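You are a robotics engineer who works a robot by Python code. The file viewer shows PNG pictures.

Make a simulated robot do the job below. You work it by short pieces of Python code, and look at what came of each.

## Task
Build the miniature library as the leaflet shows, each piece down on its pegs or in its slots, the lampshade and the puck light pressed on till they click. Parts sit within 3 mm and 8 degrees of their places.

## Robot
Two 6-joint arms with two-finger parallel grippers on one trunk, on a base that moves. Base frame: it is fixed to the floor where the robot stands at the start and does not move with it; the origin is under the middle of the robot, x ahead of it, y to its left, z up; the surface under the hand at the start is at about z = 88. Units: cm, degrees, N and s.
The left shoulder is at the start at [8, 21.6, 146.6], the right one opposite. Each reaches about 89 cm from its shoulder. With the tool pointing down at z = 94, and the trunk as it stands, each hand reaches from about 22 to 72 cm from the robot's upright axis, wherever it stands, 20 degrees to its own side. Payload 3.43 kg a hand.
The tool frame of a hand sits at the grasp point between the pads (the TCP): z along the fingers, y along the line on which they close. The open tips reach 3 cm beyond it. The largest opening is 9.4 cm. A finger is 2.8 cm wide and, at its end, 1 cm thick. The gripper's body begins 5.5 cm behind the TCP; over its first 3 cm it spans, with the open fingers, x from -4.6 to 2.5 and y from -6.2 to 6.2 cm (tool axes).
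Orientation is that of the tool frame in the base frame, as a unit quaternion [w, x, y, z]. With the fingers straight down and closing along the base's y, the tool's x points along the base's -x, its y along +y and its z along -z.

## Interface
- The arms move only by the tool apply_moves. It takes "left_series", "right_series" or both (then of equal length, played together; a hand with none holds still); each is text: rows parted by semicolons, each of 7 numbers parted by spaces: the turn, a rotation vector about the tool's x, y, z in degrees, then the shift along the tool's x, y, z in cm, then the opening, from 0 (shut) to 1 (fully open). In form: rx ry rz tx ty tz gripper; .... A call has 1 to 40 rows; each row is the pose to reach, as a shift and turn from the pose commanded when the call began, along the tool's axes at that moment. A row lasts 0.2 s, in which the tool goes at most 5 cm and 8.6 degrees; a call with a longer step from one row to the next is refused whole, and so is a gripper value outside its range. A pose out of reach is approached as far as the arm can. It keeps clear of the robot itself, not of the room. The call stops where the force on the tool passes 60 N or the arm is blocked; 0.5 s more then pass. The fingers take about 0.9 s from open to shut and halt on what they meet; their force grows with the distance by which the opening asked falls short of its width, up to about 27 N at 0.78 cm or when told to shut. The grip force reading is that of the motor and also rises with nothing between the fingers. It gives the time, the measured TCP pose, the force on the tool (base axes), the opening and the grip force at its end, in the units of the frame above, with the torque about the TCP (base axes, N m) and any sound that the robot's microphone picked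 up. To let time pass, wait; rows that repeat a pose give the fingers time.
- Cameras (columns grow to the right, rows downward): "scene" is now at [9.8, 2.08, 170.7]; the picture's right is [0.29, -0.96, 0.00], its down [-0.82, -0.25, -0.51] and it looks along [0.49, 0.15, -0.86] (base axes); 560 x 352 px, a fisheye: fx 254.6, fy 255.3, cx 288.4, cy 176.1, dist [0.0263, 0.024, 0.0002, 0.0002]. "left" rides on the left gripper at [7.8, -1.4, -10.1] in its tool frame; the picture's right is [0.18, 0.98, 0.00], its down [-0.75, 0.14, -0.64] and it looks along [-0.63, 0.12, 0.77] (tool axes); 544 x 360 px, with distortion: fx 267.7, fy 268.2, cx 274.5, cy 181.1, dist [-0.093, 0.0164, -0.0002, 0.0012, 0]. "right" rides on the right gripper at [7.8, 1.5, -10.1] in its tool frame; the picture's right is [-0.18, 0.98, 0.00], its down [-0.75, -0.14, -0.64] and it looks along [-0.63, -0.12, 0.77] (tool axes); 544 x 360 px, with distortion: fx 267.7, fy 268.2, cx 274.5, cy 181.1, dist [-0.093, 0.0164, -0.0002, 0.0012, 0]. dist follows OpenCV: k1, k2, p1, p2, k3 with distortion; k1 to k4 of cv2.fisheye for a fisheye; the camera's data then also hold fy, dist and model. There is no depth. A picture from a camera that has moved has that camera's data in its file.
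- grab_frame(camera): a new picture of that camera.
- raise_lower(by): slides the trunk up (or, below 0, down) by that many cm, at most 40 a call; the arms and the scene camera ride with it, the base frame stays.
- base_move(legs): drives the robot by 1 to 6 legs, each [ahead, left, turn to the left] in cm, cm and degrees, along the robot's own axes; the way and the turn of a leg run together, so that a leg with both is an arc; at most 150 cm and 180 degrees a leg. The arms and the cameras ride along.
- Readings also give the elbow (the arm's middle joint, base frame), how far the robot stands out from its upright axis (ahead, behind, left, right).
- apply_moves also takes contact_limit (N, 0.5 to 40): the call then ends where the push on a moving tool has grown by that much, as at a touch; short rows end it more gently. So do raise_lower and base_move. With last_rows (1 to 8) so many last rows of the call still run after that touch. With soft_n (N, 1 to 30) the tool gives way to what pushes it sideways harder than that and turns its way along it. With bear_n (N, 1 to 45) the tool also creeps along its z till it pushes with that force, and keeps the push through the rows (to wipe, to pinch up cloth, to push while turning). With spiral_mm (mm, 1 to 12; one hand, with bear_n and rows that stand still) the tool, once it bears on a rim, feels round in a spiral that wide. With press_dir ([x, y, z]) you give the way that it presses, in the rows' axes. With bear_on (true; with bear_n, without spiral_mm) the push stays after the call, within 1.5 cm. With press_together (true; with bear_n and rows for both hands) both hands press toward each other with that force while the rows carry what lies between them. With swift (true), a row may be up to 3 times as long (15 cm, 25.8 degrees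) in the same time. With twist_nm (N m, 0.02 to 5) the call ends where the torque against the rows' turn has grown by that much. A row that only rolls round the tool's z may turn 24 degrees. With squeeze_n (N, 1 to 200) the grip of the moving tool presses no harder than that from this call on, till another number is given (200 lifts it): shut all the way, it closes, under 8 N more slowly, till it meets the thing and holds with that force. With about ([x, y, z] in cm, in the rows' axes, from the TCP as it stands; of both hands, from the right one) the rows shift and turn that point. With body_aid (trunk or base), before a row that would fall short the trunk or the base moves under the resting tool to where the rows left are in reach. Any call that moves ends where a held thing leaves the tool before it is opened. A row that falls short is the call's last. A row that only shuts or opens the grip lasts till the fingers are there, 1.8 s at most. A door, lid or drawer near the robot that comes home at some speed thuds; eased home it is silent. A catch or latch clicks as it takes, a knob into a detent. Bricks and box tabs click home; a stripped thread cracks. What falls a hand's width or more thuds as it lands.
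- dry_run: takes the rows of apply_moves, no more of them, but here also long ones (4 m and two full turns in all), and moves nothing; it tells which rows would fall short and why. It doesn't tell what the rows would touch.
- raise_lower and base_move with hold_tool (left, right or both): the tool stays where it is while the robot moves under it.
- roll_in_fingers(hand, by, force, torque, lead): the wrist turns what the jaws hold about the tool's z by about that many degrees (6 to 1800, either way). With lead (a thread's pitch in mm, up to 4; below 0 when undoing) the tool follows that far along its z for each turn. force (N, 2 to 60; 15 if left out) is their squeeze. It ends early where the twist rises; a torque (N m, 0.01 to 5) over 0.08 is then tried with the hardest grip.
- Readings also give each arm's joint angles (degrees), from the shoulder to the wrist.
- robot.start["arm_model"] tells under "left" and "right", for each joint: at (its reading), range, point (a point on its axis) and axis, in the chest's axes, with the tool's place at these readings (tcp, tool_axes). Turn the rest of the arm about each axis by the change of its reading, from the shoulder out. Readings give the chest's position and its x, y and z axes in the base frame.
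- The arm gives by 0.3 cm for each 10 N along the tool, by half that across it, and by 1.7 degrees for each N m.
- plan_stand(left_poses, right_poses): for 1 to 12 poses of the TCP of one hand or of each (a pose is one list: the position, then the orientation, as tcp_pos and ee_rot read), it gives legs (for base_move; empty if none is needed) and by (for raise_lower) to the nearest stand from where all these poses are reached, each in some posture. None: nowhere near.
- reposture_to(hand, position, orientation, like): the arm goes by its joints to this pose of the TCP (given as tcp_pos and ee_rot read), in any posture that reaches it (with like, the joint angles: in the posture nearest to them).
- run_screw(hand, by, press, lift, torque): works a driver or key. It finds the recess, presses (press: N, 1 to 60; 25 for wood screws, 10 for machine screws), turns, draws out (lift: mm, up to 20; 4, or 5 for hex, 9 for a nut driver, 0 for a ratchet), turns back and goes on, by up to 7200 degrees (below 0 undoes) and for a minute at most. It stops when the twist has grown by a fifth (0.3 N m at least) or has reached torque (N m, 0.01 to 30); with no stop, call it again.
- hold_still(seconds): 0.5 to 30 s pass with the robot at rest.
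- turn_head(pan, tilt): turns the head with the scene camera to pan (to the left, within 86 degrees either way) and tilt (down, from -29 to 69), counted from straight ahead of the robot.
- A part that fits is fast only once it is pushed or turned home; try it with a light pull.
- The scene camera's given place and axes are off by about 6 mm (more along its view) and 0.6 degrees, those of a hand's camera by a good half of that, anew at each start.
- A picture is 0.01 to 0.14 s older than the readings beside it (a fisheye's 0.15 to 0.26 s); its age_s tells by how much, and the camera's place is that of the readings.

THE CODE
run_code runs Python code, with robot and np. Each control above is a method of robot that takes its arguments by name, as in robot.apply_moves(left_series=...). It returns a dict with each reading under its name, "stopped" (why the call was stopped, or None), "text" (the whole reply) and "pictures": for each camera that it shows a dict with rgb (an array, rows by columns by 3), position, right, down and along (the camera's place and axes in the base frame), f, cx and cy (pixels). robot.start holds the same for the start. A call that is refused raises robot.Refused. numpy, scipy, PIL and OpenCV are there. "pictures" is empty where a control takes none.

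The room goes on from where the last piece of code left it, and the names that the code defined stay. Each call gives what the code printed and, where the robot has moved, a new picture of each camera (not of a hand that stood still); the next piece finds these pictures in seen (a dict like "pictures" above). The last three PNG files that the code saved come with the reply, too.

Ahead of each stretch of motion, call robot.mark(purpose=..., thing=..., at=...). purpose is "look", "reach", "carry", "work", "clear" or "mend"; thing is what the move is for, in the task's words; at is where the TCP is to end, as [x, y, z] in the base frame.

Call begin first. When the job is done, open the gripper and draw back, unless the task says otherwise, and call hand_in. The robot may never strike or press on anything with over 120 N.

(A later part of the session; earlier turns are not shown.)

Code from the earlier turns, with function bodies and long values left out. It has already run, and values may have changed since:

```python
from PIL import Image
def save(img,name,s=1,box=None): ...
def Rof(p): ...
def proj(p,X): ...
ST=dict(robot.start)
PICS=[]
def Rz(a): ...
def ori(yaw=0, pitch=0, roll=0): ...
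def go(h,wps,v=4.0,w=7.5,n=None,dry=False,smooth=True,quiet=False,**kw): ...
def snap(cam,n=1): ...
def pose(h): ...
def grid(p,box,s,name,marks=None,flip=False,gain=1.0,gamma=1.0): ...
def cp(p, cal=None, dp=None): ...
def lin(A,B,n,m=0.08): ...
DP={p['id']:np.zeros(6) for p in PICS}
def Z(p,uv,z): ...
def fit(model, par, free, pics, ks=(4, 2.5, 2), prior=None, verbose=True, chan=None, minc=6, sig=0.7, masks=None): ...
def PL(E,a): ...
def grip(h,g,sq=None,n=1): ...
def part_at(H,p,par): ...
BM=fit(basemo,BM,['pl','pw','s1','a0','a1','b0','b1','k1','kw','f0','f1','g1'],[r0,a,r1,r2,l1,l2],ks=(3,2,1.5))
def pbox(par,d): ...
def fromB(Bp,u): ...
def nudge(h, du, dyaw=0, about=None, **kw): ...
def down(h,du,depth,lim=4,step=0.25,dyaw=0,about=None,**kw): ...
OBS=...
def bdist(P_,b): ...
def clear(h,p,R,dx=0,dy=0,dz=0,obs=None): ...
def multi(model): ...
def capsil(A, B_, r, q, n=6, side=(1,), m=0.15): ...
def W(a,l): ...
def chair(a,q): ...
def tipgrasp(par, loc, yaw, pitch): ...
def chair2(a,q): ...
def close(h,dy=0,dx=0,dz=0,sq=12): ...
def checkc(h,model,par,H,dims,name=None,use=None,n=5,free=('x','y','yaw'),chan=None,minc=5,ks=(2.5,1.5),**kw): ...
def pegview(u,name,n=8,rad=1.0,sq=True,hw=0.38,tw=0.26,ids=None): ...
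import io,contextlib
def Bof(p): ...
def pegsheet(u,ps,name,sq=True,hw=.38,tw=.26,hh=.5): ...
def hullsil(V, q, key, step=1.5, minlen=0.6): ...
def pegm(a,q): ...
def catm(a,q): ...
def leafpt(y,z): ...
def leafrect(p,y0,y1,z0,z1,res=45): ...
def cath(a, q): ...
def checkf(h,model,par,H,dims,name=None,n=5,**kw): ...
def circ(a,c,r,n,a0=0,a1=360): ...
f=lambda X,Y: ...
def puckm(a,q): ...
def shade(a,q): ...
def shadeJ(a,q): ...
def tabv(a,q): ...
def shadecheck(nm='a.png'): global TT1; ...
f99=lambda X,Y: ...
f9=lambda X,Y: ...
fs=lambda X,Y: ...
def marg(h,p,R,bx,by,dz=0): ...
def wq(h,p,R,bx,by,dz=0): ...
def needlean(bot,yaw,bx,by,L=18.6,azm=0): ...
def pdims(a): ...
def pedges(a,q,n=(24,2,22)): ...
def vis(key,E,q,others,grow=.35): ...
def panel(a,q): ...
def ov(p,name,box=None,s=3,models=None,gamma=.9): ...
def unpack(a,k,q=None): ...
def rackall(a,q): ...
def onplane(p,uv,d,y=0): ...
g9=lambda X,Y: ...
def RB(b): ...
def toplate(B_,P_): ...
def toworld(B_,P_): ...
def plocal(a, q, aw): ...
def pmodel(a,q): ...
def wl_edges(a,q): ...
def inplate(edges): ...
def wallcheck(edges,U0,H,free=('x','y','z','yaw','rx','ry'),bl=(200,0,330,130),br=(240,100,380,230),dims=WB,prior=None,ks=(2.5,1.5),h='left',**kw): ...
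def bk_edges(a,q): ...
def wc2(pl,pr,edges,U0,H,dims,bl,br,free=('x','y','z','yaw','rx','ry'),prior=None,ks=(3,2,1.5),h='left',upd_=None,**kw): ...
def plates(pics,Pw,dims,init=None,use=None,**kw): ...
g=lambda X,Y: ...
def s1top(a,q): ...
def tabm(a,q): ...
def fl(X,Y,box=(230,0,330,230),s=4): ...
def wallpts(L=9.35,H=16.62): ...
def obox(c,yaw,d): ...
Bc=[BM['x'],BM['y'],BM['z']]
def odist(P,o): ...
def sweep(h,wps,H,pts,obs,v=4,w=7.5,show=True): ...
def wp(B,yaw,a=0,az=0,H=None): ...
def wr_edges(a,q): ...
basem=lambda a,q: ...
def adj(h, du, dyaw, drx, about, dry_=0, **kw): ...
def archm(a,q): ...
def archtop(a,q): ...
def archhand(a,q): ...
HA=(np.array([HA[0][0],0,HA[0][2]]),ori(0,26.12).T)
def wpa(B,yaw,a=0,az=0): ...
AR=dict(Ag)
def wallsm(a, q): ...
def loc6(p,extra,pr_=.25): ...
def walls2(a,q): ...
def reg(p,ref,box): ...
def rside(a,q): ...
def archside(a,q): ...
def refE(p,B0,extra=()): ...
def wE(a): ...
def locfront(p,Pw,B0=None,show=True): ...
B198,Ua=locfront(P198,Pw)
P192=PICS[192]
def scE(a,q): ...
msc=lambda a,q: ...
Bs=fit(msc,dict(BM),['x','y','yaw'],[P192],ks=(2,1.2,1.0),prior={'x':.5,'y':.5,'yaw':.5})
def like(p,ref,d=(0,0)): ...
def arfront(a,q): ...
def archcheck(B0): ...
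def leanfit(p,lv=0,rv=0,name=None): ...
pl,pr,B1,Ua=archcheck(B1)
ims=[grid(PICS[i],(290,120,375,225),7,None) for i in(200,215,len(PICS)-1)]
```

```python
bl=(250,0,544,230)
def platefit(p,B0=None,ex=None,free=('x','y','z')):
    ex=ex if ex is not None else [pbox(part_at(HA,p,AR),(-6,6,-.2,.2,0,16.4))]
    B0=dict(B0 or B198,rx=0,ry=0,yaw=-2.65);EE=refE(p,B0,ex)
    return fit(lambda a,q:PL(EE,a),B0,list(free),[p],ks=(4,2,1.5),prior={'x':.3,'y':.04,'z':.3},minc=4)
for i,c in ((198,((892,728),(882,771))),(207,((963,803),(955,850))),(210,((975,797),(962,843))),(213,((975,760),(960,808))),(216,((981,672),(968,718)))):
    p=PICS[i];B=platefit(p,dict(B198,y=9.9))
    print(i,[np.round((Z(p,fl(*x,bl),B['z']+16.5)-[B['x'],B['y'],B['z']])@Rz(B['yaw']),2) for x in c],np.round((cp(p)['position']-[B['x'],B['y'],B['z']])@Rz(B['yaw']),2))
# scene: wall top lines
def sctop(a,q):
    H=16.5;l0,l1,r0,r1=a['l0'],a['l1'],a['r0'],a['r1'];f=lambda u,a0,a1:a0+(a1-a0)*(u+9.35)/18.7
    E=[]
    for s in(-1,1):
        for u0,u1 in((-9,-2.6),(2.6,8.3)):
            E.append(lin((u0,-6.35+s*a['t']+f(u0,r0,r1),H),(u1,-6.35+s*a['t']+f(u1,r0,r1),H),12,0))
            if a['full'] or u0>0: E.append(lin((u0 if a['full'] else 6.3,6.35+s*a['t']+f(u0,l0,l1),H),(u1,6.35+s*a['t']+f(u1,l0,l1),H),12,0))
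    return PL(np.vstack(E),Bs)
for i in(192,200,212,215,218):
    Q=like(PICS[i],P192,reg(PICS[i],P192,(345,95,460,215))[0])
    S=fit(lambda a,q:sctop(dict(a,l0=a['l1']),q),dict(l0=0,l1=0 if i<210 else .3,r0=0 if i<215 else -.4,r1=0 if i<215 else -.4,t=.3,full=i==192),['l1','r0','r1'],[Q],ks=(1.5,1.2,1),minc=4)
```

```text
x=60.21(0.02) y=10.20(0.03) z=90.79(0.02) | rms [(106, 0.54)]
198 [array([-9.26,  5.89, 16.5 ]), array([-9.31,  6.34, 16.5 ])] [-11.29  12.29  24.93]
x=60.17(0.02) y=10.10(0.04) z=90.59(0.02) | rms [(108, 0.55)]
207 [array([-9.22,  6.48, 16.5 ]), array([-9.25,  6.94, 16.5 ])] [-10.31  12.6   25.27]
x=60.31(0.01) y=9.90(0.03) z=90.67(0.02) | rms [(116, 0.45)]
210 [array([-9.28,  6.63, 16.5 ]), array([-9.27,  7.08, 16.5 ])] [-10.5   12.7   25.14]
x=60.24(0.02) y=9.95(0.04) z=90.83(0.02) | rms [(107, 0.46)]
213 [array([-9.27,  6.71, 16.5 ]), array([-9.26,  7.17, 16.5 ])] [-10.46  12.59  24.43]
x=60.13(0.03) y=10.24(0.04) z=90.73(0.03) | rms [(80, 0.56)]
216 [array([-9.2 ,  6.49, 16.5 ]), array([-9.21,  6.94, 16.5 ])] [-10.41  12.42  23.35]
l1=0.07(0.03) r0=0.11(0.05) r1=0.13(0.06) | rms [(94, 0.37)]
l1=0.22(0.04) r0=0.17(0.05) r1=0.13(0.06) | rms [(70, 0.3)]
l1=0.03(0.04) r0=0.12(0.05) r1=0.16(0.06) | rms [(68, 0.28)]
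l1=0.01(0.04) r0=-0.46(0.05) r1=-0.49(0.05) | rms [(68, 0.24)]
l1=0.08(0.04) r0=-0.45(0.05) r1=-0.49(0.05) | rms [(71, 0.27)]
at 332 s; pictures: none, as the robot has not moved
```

```python
p,R=pose('right');T=np.array([-1.25,5.6,2.9])
tip=lambda: (pose('right')[0]+pose('right')[1]@T-Bc)@Rz(BM['yaw'])
print(p,tip(),ST['right_gripper_width'])
Pt=fromB(BM,(-7.3,-6.6,14.3))-R@T;print(Pt)
Pn=Pt+Rz(BM['yaw'])@[0,-1.6,0]
clear('right',Pn,R);clear('right',Pt,R)
r=go('right',[(Pn,R)],v=3.5,dry=True)
# left push pose
RL=ori(-92.7,26);TL=np.array([-1.25,0,2.9])
for u in(-7.5,-6):
  for dv,dz in((0,0),(1.8,0),(1.8,3.3)):
    clear('left',fromB(BM,(u,6.6+dv,15.2+dz))-RL@TL,RL,obs={'shelf':OBS['shelf']})
```

```text
[ 57.97 -18.95 104.9 ] [ -6.43 -25.76  12.91] 9.39
[ 58.01   0.23 106.29]
right [ 57.9  -1.4 106.3] err 0.00 [ -1.  19.   0.  85.  40. -95. -74.] {'shelf': 17.1, 'side': 59.7, 'back': 50.4, 'leaf': 27.3}
right [ 58.    0.2 106.3] err 0.00 [ -3.  19.   0.  85.  39. -94. -72.] {'shelf': 17.1, 'side': 58.1, 'back': 48.9, 'leaf': 27.3}
7 every row is in reach
left [ 53.4  19.4 107.8] err 0.00 [   1.   17.    0.   96.   28. -112.  -82.] {'shelf': 13.4}
left [ 53.5  21.2 107.8] err 0.00 [   3.   17.    0.   96.   28. -113.  -85.] {'shelf': 13.4}
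left [ 53.5  21.2 111.1] err 1.05 [   3.   18.    0.  100.   30. -115.  -82.] {'shelf': 11.1}
left [ 54.9  19.3 107.8] err 0.00 [   1.   19.    0.   93.   28. -111.  -83.] {'shelf': 13.0}
left [ 55.   21.1 107.8] err 0.00 [   3.   19.    0.   93.   28. -112.  -85.] {'shelf': 13.0}
left [ 55.   21.1 111.1] err 0.67 [   3.   20.    0.   97.   29. -115.  -82.] {'shelf': 10.3}
at 332 s; pictures: scene
```

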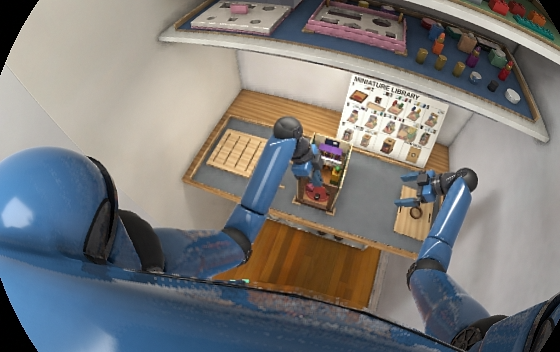

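```python
robot.mark(purpose='mend',thing='right side wall',at=list(Pt))
r=go('right',[(Pn+[0,-6,0],R),(Pn,R)],v=3.0)
pr=snap('right',6);pl=snap('left',6);print(pr['id'],pl['id'],tip())
save(pr['rgb'][::-1,::-1],'a.png',2);save(pl['rgb'][::-1,::-1],'b.png',2)
```

```text
right p [ 58.11  -1.37 106.55] yaw/roll/pitch [81.94 -0.18 40.07] F [0.0, 0.0, 0.4] T [-0.01, -0.03, -0.01] w 9.39 gf 0.1
  t 333.6 stopped: None ["right joints allow a turn about the tool's z of: [240.0, -90.0]"]
219 220 [-7.12 -8.19 14.57]
at 334 s; pictures: scene, right, a.png, b.png
```

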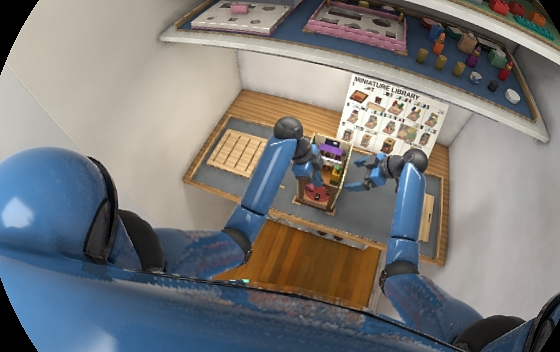

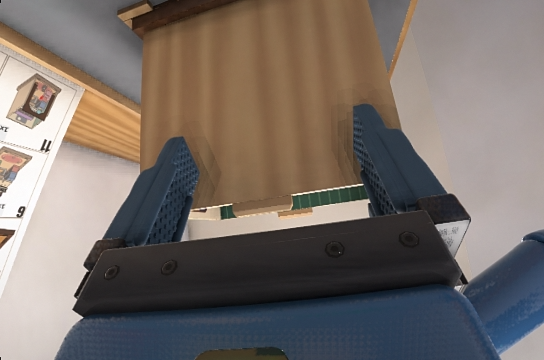

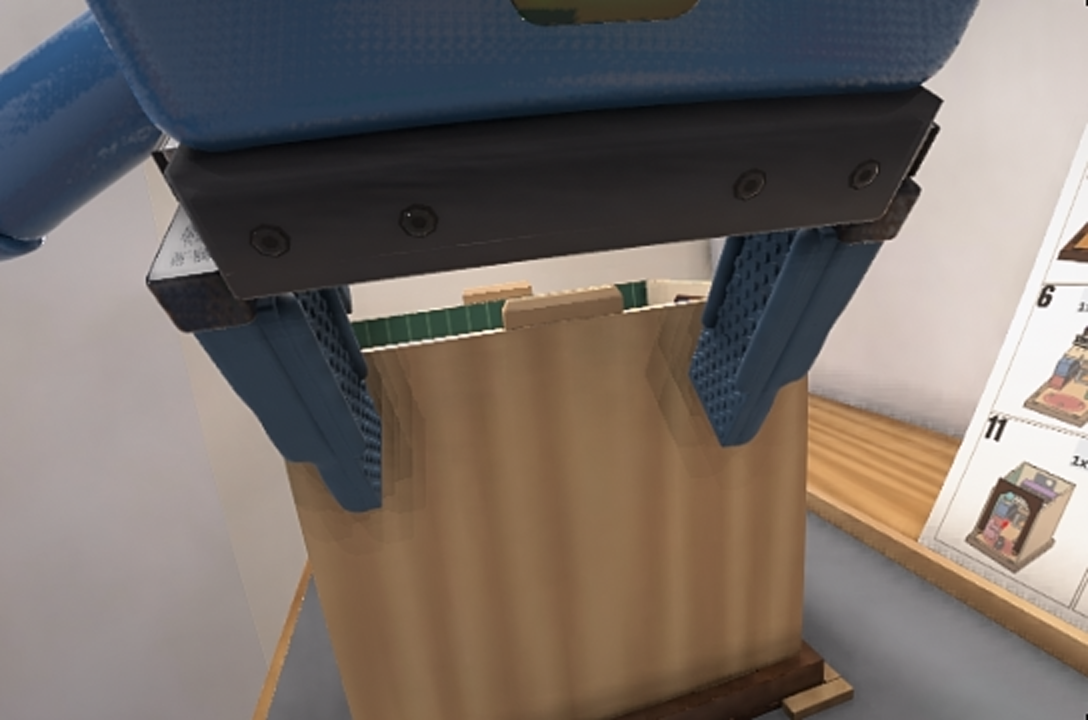

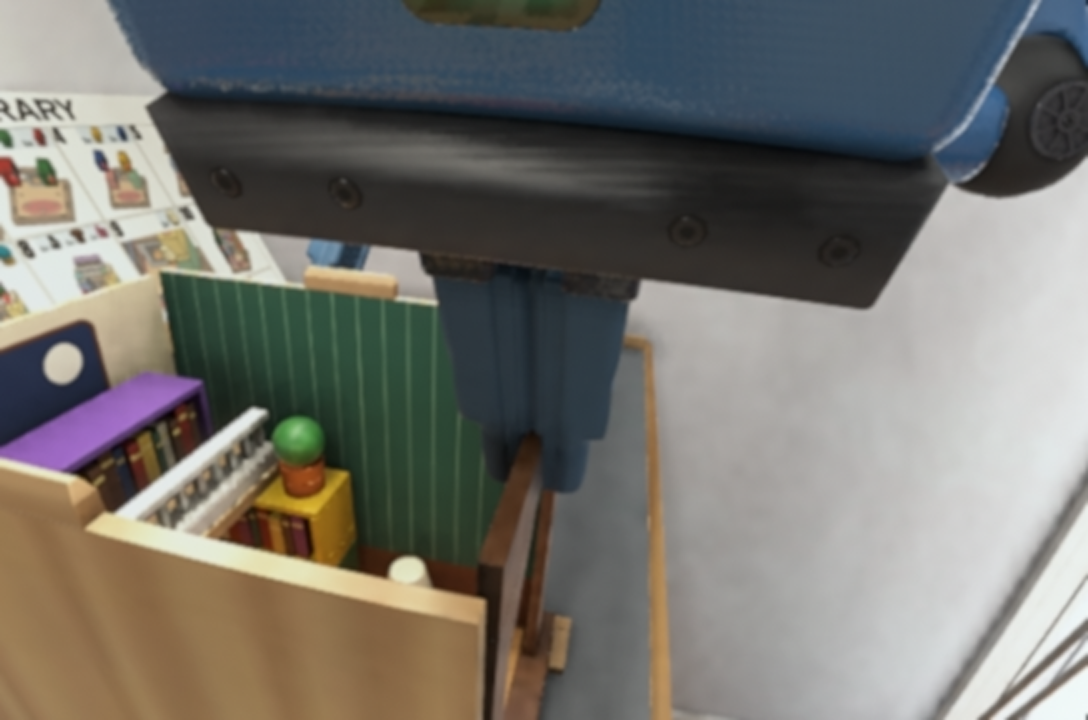

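```python
r=nudge('right',(0,1.5,0),v=0.3,contact_limit=2,smooth=False)
def scwalls(full=False,l=0,r_=0,name='a.png'):
    ps=snap('scene',8);Q=like(ps,P192,reg(ps,P192,(130,175,185,260))[0]*0+reg(ps,P192,(365,85,445,160))[0])
    S=fit(sctop,dict(l0=l,l1=l,r0=r_,r1=r_,t=.3,full=full),['l0','l1','r0','r1'] if full else ['r0','r1'],[Q],ks=(2,1.2,1),minc=4)
    Image.fromarray(np.hstack([grid(P192,(290,120,375,225),8,None),grid(ps,(290,120,375,225),8,None)])).save(name);return ps
pr=snap('right',6);pl=snap('left',6);print(pr['id'],pl['id'],tip());scwalls()
save(pr['rgb'][::-1,::-1],'b.png',2);grid(pl,bl,4,'c.png',flip=True,gamma=.8);
```

```text
right p [ 58.02  -0.12 106.2 ] yaw/roll/pitch [82.06 -0.26 40.06] F [-0.1, -0.7, -0.1] T [-0.02, -0.02, 0.02] w 9.39 gf 0.1
  t 335.4 stopped: stopped in row 5 (right hand): the force on the tool changed by as much as was asked; the commanded pose now lies on the row's line, as far along as the tool got ["right joints allow a turn about the tool's z of: [240.0, -100.0]", "stopped in row 5 (right hand): the force on the tool changed by as much as was asked; the commanded pose now lies on the row's line, as far along as the tool got"]
221 222 [-7.27 -6.96 14.21]
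r0=0.08(0.05) r1=0.13(0.06) | rms [(72, 0.27)]
at 335 s; pictures: scene, right, a.png, b.png, c.png
```

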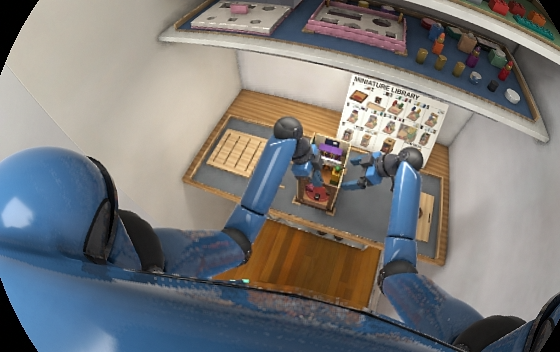

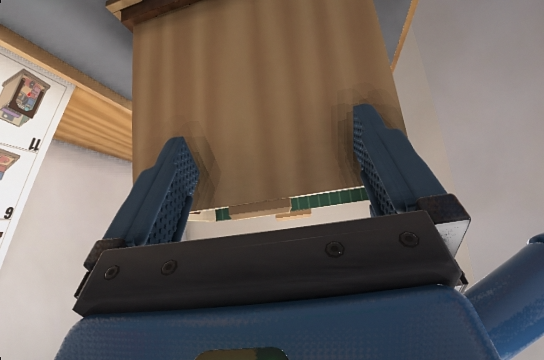

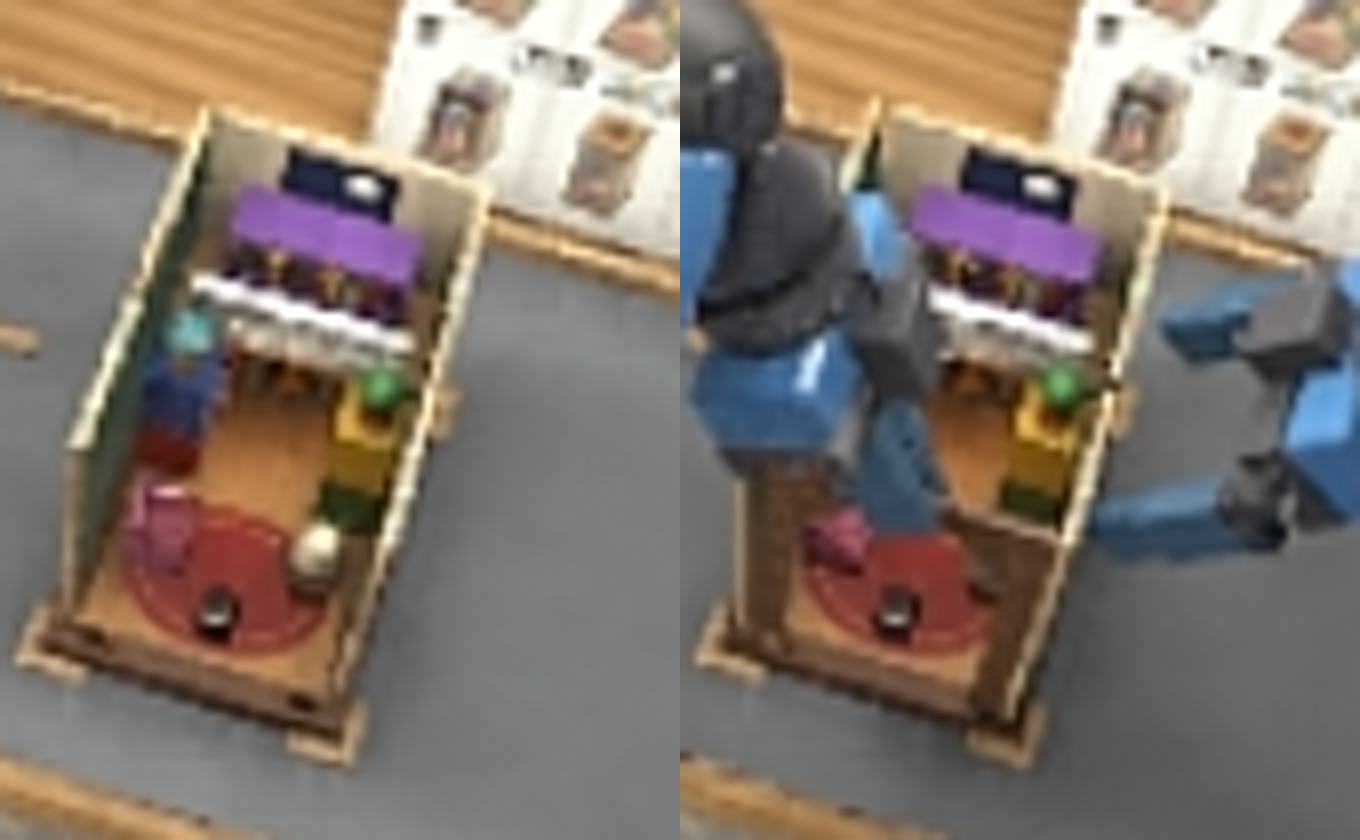

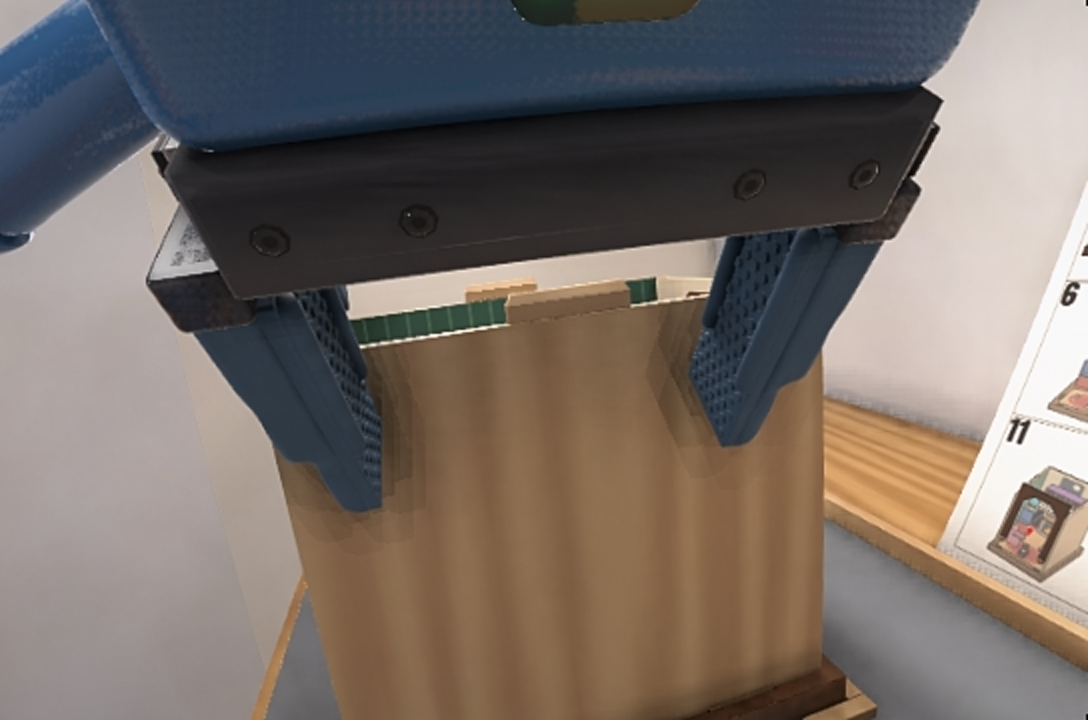

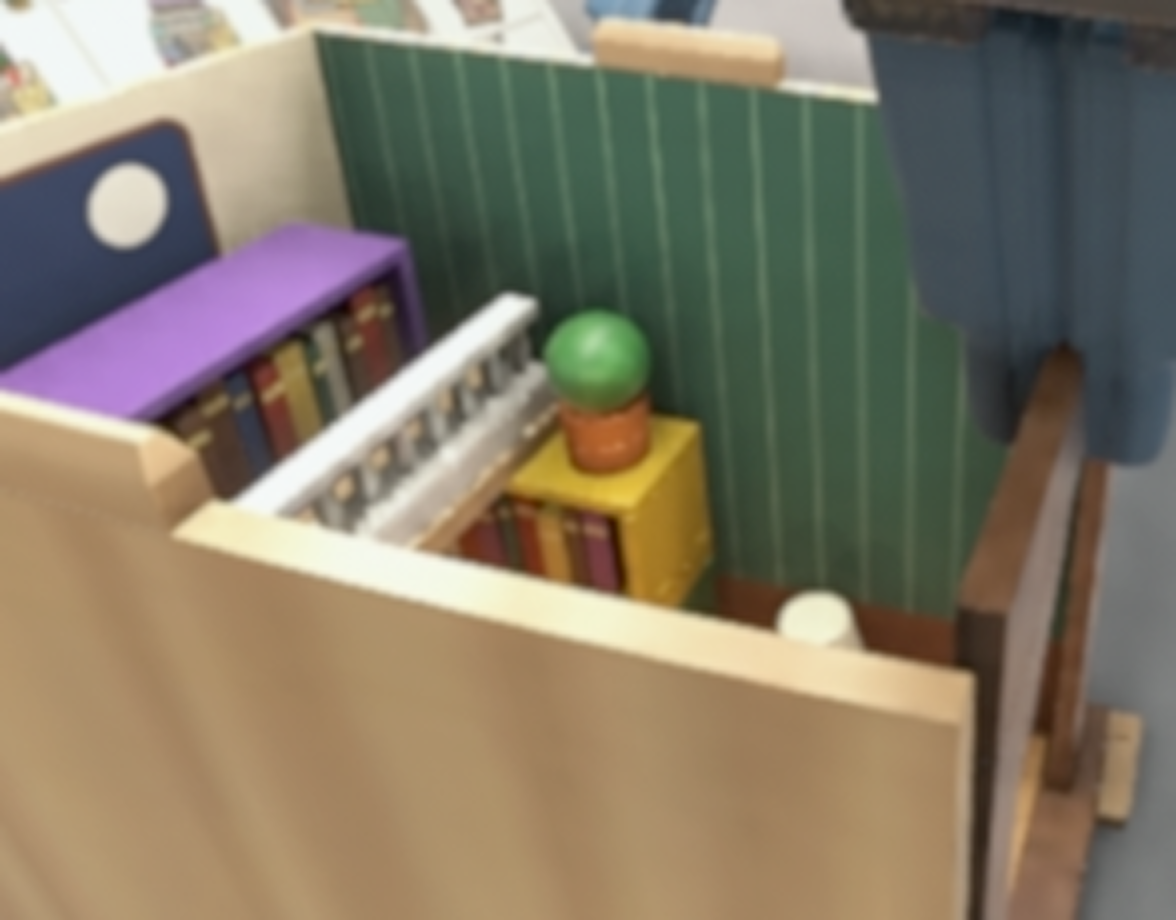

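```python
p,R=pose('left');RL=ori(-92.7,35)
ltip=lambda: (pose('left')[0]+pose('left')[1]@TL-Bc)@Rz(BM['yaw'])
PL0=fromB(BM,(-6.5,8.7,14.9))-RL@TL
wps=[(p+[0,0.1,1.3],R,0.2),(p+[0.1,0.5,2.5],ori(-92.7,29)),(fromB(BM,(-7.3,4,18.1))-RL@TL,RL),(fromB(BM,(-6.5,9.0,17.9))-RL@TL,RL),(PL0,RL)]
fing=np.array([(x,y,z) for x in(-1.4,0,1.4) for y in(-1.95,-.95,.95,1.95) for z in(1,2,3)]);I=(np.zeros(3),np.eye(3))
OB4={'lwall':obox(Bc,-2.7,(-9.4,9.4,6.1,7.3,0,16.55)),'ltab':obox(Bc,-2.7,(-2,2,6.1,7.3,0,17.5)),'arch':obox(Bc,-2.7,(-9.35,-8.95,-6,6,0,16.5))}
rows=sweep('left',wps,I,fing,OB4,v=1.8,w=6)
for P,R_ in [w[:2] for w in wps]: clear('left',P,R_,obs={'shelf':OBS['shelf']})
r=go('left',wps,v=1.8,w=6,dry=True)
for P,R_,g in rows: print(np.round(((P+fing@R_.T-Bc)@Rz(-2.7)).min(0),2),np.round(((P+fing@R_.T-Bc)@Rz(-2.7)).max(0),2))
```

```text
10 {'lwall': (0.0, 4), 'ltab': (2.8, 7), 'arch': (0.2, 4)}
left [ 51.3  11.8 109.5] err 0.00 [  -9.   15.    0.  102.   28. -111.  -72.] {'shelf': 12.8}
left [ 51.4  12.2 110.7] err 0.00 [  -8.   16.    0.  103.   31. -112.  -71.] {'shelf': 12.1}
left [ 53.5  17.1 110.3] err 0.00 [   1.   18.    0.   97.   38. -112.  -79.] {'shelf': 12.5}
left [ 54.5  22.  110.1] err 0.00 [   8.   20.    0.   93.   38. -114.  -84.] {'shelf': 12.4}
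left [ 54.5  21.7 107.1] err 0.00 [   7.   19.    0.   90.   37. -110.  -87.] {'shelf': 15.4}
10 every row is in reach
[-11.22  -1.33  15.4 ] [-7.31  2.06 18.44]
[-11.05  -0.78  16.84] [-7.15  2.64 19.95]
[-10.43   0.81  16.72] [-6.53  4.24 19.88]
[-9.8  2.4 16.6] [-5.9   5.84 19.81]
[-9.22  4.01 16.49] [-5.32  7.45 19.73]
[-8.94  5.76 16.42] [-5.04  9.2  19.66]
[-8.66  7.51 16.35] [-4.76 10.95 19.59]
[-8.45  8.78 15.85] [-4.55 12.22 19.1 ]
[-8.45  8.6  14.09] [-4.55 12.04 17.34]
[-8.45  8.52 13.3 ] [-4.55 11.96 16.54]
at 335 s; pictures: scene
```

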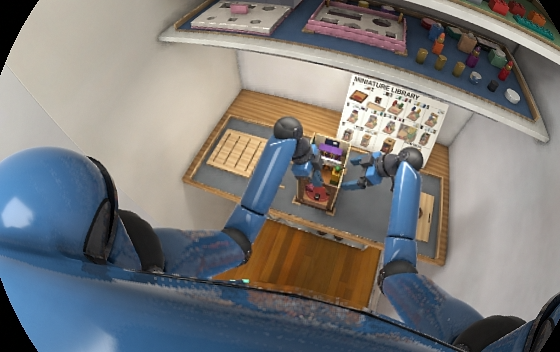

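```python
RL=ori(-92.7,38)
PL0=fromB(BM,(-6.0,8.7,15.1))-RL@TL
wps=[(p+[0,0.1,1.3],R,0.2),(p+[0.1,0.5,2.9],ori(-92.7,31)),(fromB(BM,(-7.0,3.5,19.1))-RL@TL,RL),(fromB(BM,(-6.0,8.3,19.0))-RL@TL,RL),(fromB(BM,(-6.0,8.9,17.5))-RL@TL,RL),(PL0,RL)]
rows=sweep('left',wps,I,fing,OB4,v=1.8,w=6)
for P,R_ in [w[:2] for w in wps]: clear('left',P,R_,obs={'shelf':OBS['shelf']})
r=go('left',wps,v=1.8,w=6,dry=True)
for P,R_,g in rows: print(np.round(((P+fing@R_.T-Bc)@Rz(-2.7)).min(0),2),np.round(((P+fing@R_.T-Bc)@Rz(-2.7)).max(0),2))
```

```text
11 {'lwall': (0.8, 5), 'ltab': (2.4, 10), 'arch': (0.6, 0)}
left [ 51.3  11.8 109.5] err 0.00 [  -9.   15.    0.  102.   28. -111.  -72.] {'shelf': 12.8}
left [ 51.4  12.2 111.1] err 0.00 [  -7.   16.    0.  103.   34. -112.  -71.] {'shelf': 12.0}
left [ 53.8  16.7 111.2] err 0.00 [   2.   18.    0.   96.   41. -112.  -78.] {'shelf': 12.2}
left [ 55.   21.4 111.1] err 0.00 [   8.   21.    0.   92.   42. -114.  -83.] {'shelf': 12.0}
left [ 55.   22.  109.6] err 0.00 [   8.   20.    0.   90.   41. -113.  -85.] {'shelf': 13.5}
left [ 55.   21.8 107.2] err 0.00 [   8.   19.    0.   87.   40. -110.  -88.] {'shelf': 15.9}
11 every row is in reach
[-11.22  -1.34  15.35] [-7.31  2.06 18.39]
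[-11.16  -1.12  17.02] [-7.26  2.31 20.16]
[-10.53   0.16  17.3 ] [-6.63  3.59 20.5 ]
[-9.8   1.61 17.34] [-5.9   5.05 20.59]
[-9.07  3.08 17.38] [-5.17  6.51 20.67]
[-8.66  4.7  17.36] [-4.76  8.14 20.66]
[-8.32  6.35 17.33] [-4.42  9.79 20.63]
[-7.97  8.01 17.29] [-4.07 11.44 20.59]
[-7.95  8.7  15.83] [-4.05 12.14 19.13]
[-7.95  8.58 14.15] [-4.05 12.02 17.45]
[-7.95  8.52 13.39] [-4.05 11.96 16.69]
at 335 s; pictures: scene
```

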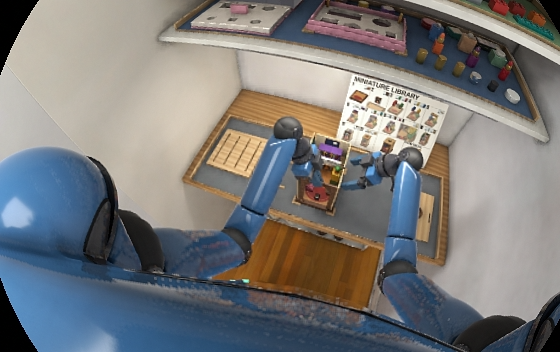

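```python
robot.mark(purpose='clear',thing='front arch',at=list(wps[1][0]))
grip('left',0.2)
p2,R2=pose('left');print(p2-p)
robot.mark(purpose='mend',thing='left side wall',at=list(PL0))
r=go('left',wps,v=1.5,w=6)
pl=snap('left',6);print(pl['id'],ltip());scwalls()
save(pl['rgb'][::-1,::-1],'b.png',2)
```

```text
left p [ 51.29  11.65 108.17] yaw/roll/pitch [-92.71   0.27  26.03] F [0.1, -0.2, -0.5] T [-0.01, 0.0, -0.01] w 1.9 gf 0.1
  t 336.2 stopped: None ["left joints allow a turn about the tool's z of: [100.0, -240.0]"]
[ 0.04 -0.01 -0.04]
left p [ 54.55  21.76 107.47] yaw/roll/pitch [-92.66  -0.04  37.83] F [-0.2, -0.1, -0.4] T [0.0, -0.02, 0.0] w 1.9 gf 0.1
  t 339.3 stopped: None ["left joints allow a turn about the tool's z of: [80.0, -260.0]"]
224 [-6.46  8.65 15.4 ]
r0=0.10(0.05) r1=0.15(0.06) | rms [(72, 0.27)]
at 339 s; pictures: scene, left, a.png, b.png
```

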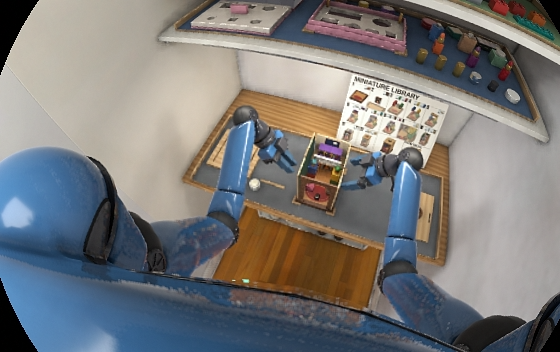

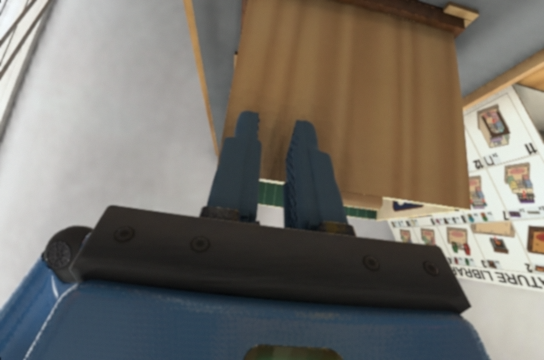

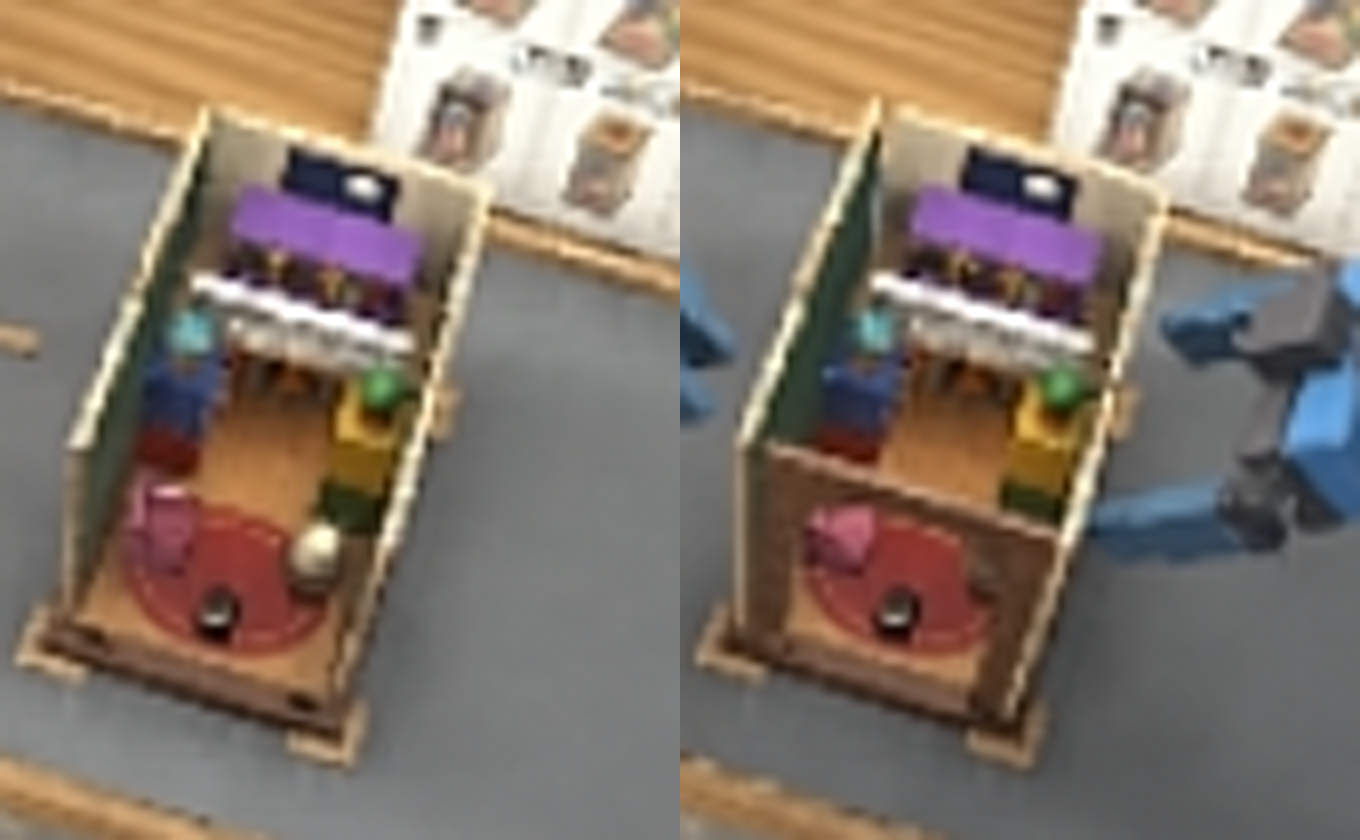

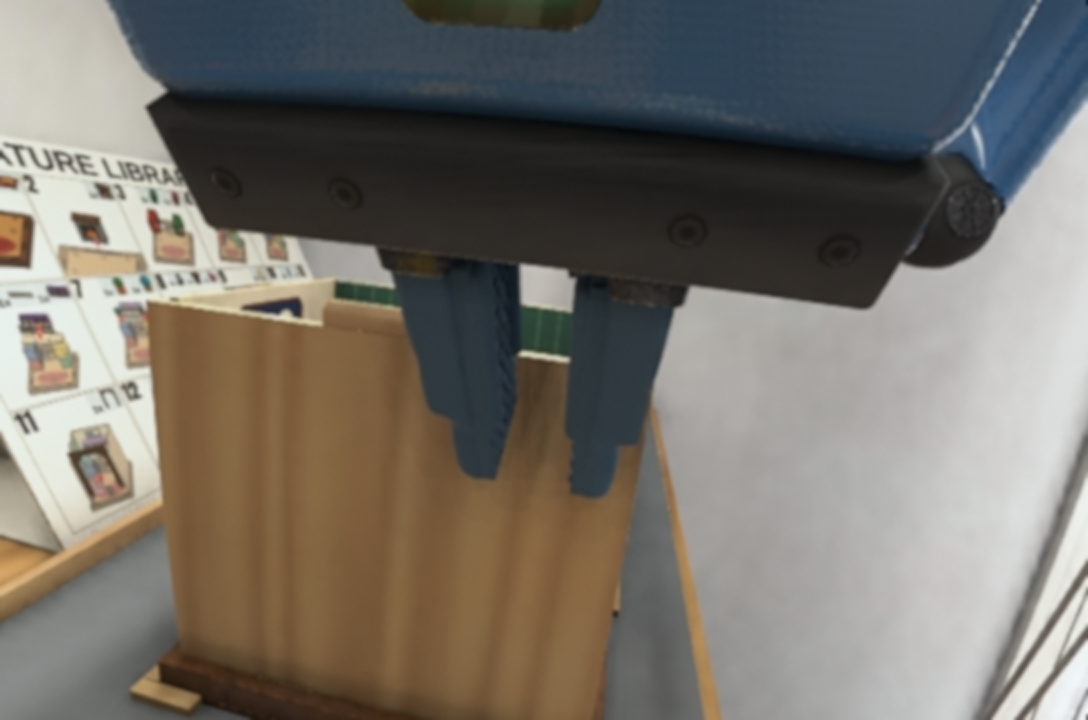

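```python
r=nudge('left',(0,-2.1,-0.1),v=0.3,contact_limit=1.8,smooth=False)
pl=snap('left',6);print(pl['id'],ltip());scwalls(True)
save(pl['rgb'][::-1,::-1],'b.png',2)
```

```text
left p [ 54.74  19.64 107.33] yaw/roll/pitch [-92.7   -0.02  37.79] F [-0.6, 0.3, 0.6] T [0.03, 0.0, 0.05] w 1.9 gf 0.2
  t 341.7 stopped: stopped in row 8 (left hand): the force on the tool changed by as much as was asked; the commanded pose now lies on the row's line, as far along as the tool got ["left joints allow a turn about the tool's z of: [80.0, -250.0]", "stopped in row 8 (left hand): the force on the tool changed by as much as was asked; the commanded pose now lies on the row's line, as far along as the tool got"]
226 [-6.16  6.54 15.25]
l0=-0.09(0.06) l1=0.03(0.06) r0=0.09(0.05) r1=0.14(0.06) | rms [(95, 0.35)]
at 342 s; pictures: scene, left, a.png, b.png
```

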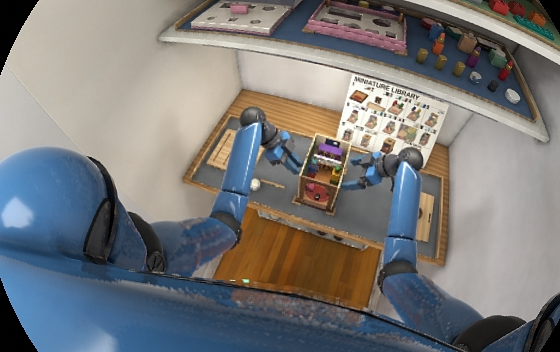

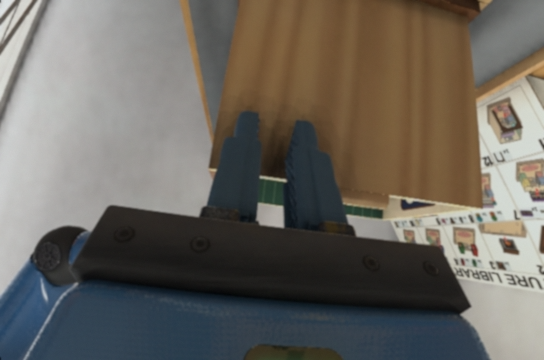

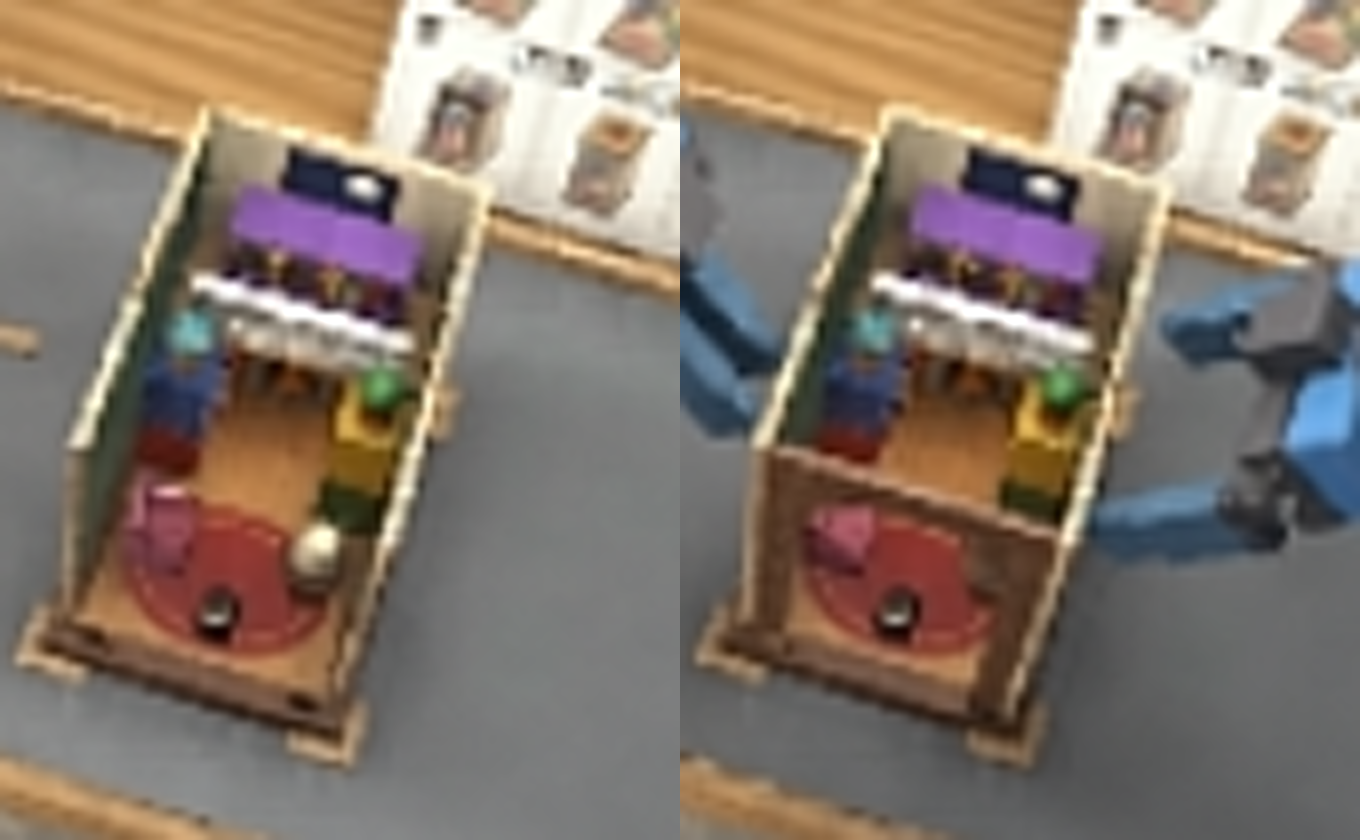

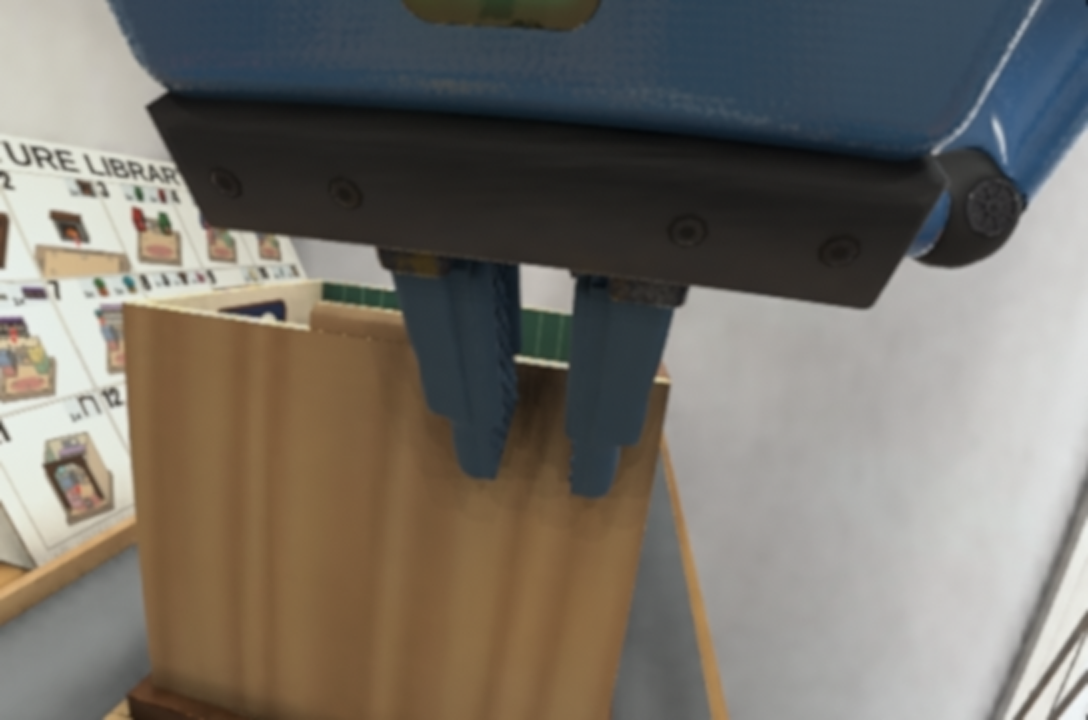

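```python
ims=[]
cands=[]
for p in PICS:
    q=cp(p,dp=DP.get(p.get('id')));c=(np.array([59.5,-29,90])-q['position'])@Rof(q)
    if c[2]>5 and np.hypot(c[0],c[1])<1.0*c[2]:
        uv=proj(q,np.array([[59.5,-29,90.]])).ravel()
        if 0<uv[0]<544 and 0<uv[1]<(215 if p['cam']!='scene' else 352): cands.append((p['id'],p['cam'][0],int(np.linalg.norm(c)),tuple(np.round(uv).astype(int).tolist())))
print([c for c in cands if c[1]!='s']);print([c for c in cands if c[1]=='s'][:12])
```

```text
[(3, 'r', 32, (89, 56)), (21, 'r', 29, (107, 183)), (33, 'r', 29, (107, 184)), (36, 'r', 31, (125, 174)), (72, 'r', 27, (60, 68)), (98, 'r', 32, (311, 9)), (166, 'l', 57, (203, 197)), (168, 'l', 56, (205, 199)), (170, 'l', 56, (204, 206)), (173, 'l', 56, (204, 206)), (198, 'l', 58, (302, 175)), (201, 'l', 58, (298, 173)), (204, 'l', 58, (299, 174)), (207, 'l', 58, (306, 174)), (210, 'l', 58, (297, 173)), (213, 'l', 58, (297, 176)), (216, 'l', 58, (297, 180)), (220, 'l', 58, (296, 180)), (222, 'l', 58, (296, 181)), (224, 'l', 66, (281, 154)), (226, 'l', 64, (282, 152))]
[(0, 's', 99, (406, 199)), (4, 's', 99, (406, 199)), (6, 's', 99, (406, 199)), (8, 's', 99, (406, 199)), (10, 's', 94, (404, 227)), (13, 's', 94, (404, 227)), (15, 's', 94, (404, 227)), (17, 's', 94, (404, 227)), (18, 's', 94, (404, 227)), (24, 's', 86, (415, 218)), (37, 's', 94, (404, 227)), (83, 's', 97, (400, 231))]
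at 342 s; pictures: none, as the robot has not moved
```

```python
a=grid(PICS[21],(0,90,200,280),4,None,flip=True);b=grid(PICS[72],(0,0,200,190),4,None,flip=True)
Image.fromarray(np.hstack([a,b])).save('a.png')
a=grid(PICS[3],(0,0,200,190),4,None,flip=True);b=grid(PICS[98],(200,0,400,190),4,None,flip=True)
Image.fromarray(np.hstack([a,b])).save('b.png')
cl=[p['id'] for p in PICS if p['cam']=='scene'];print(cl)
Image.fromarray(np.hstack([grid(PICS[i],(375,175,455,265),8,None) for i in(0,24)])).save('c.png')
```

```text
[0, 4, 6, 8, 10, 13, 15, 17, 18, 24, 37, 83, 94, 97, 100, 111, 142, 144, 152, 165, 172, 176, 181, 184, 192, 197, 200, 203, 206, 209, 212, 215, 218, 223, 225, 227]
at 342 s; pictures: a.png, b.png, c.png
```

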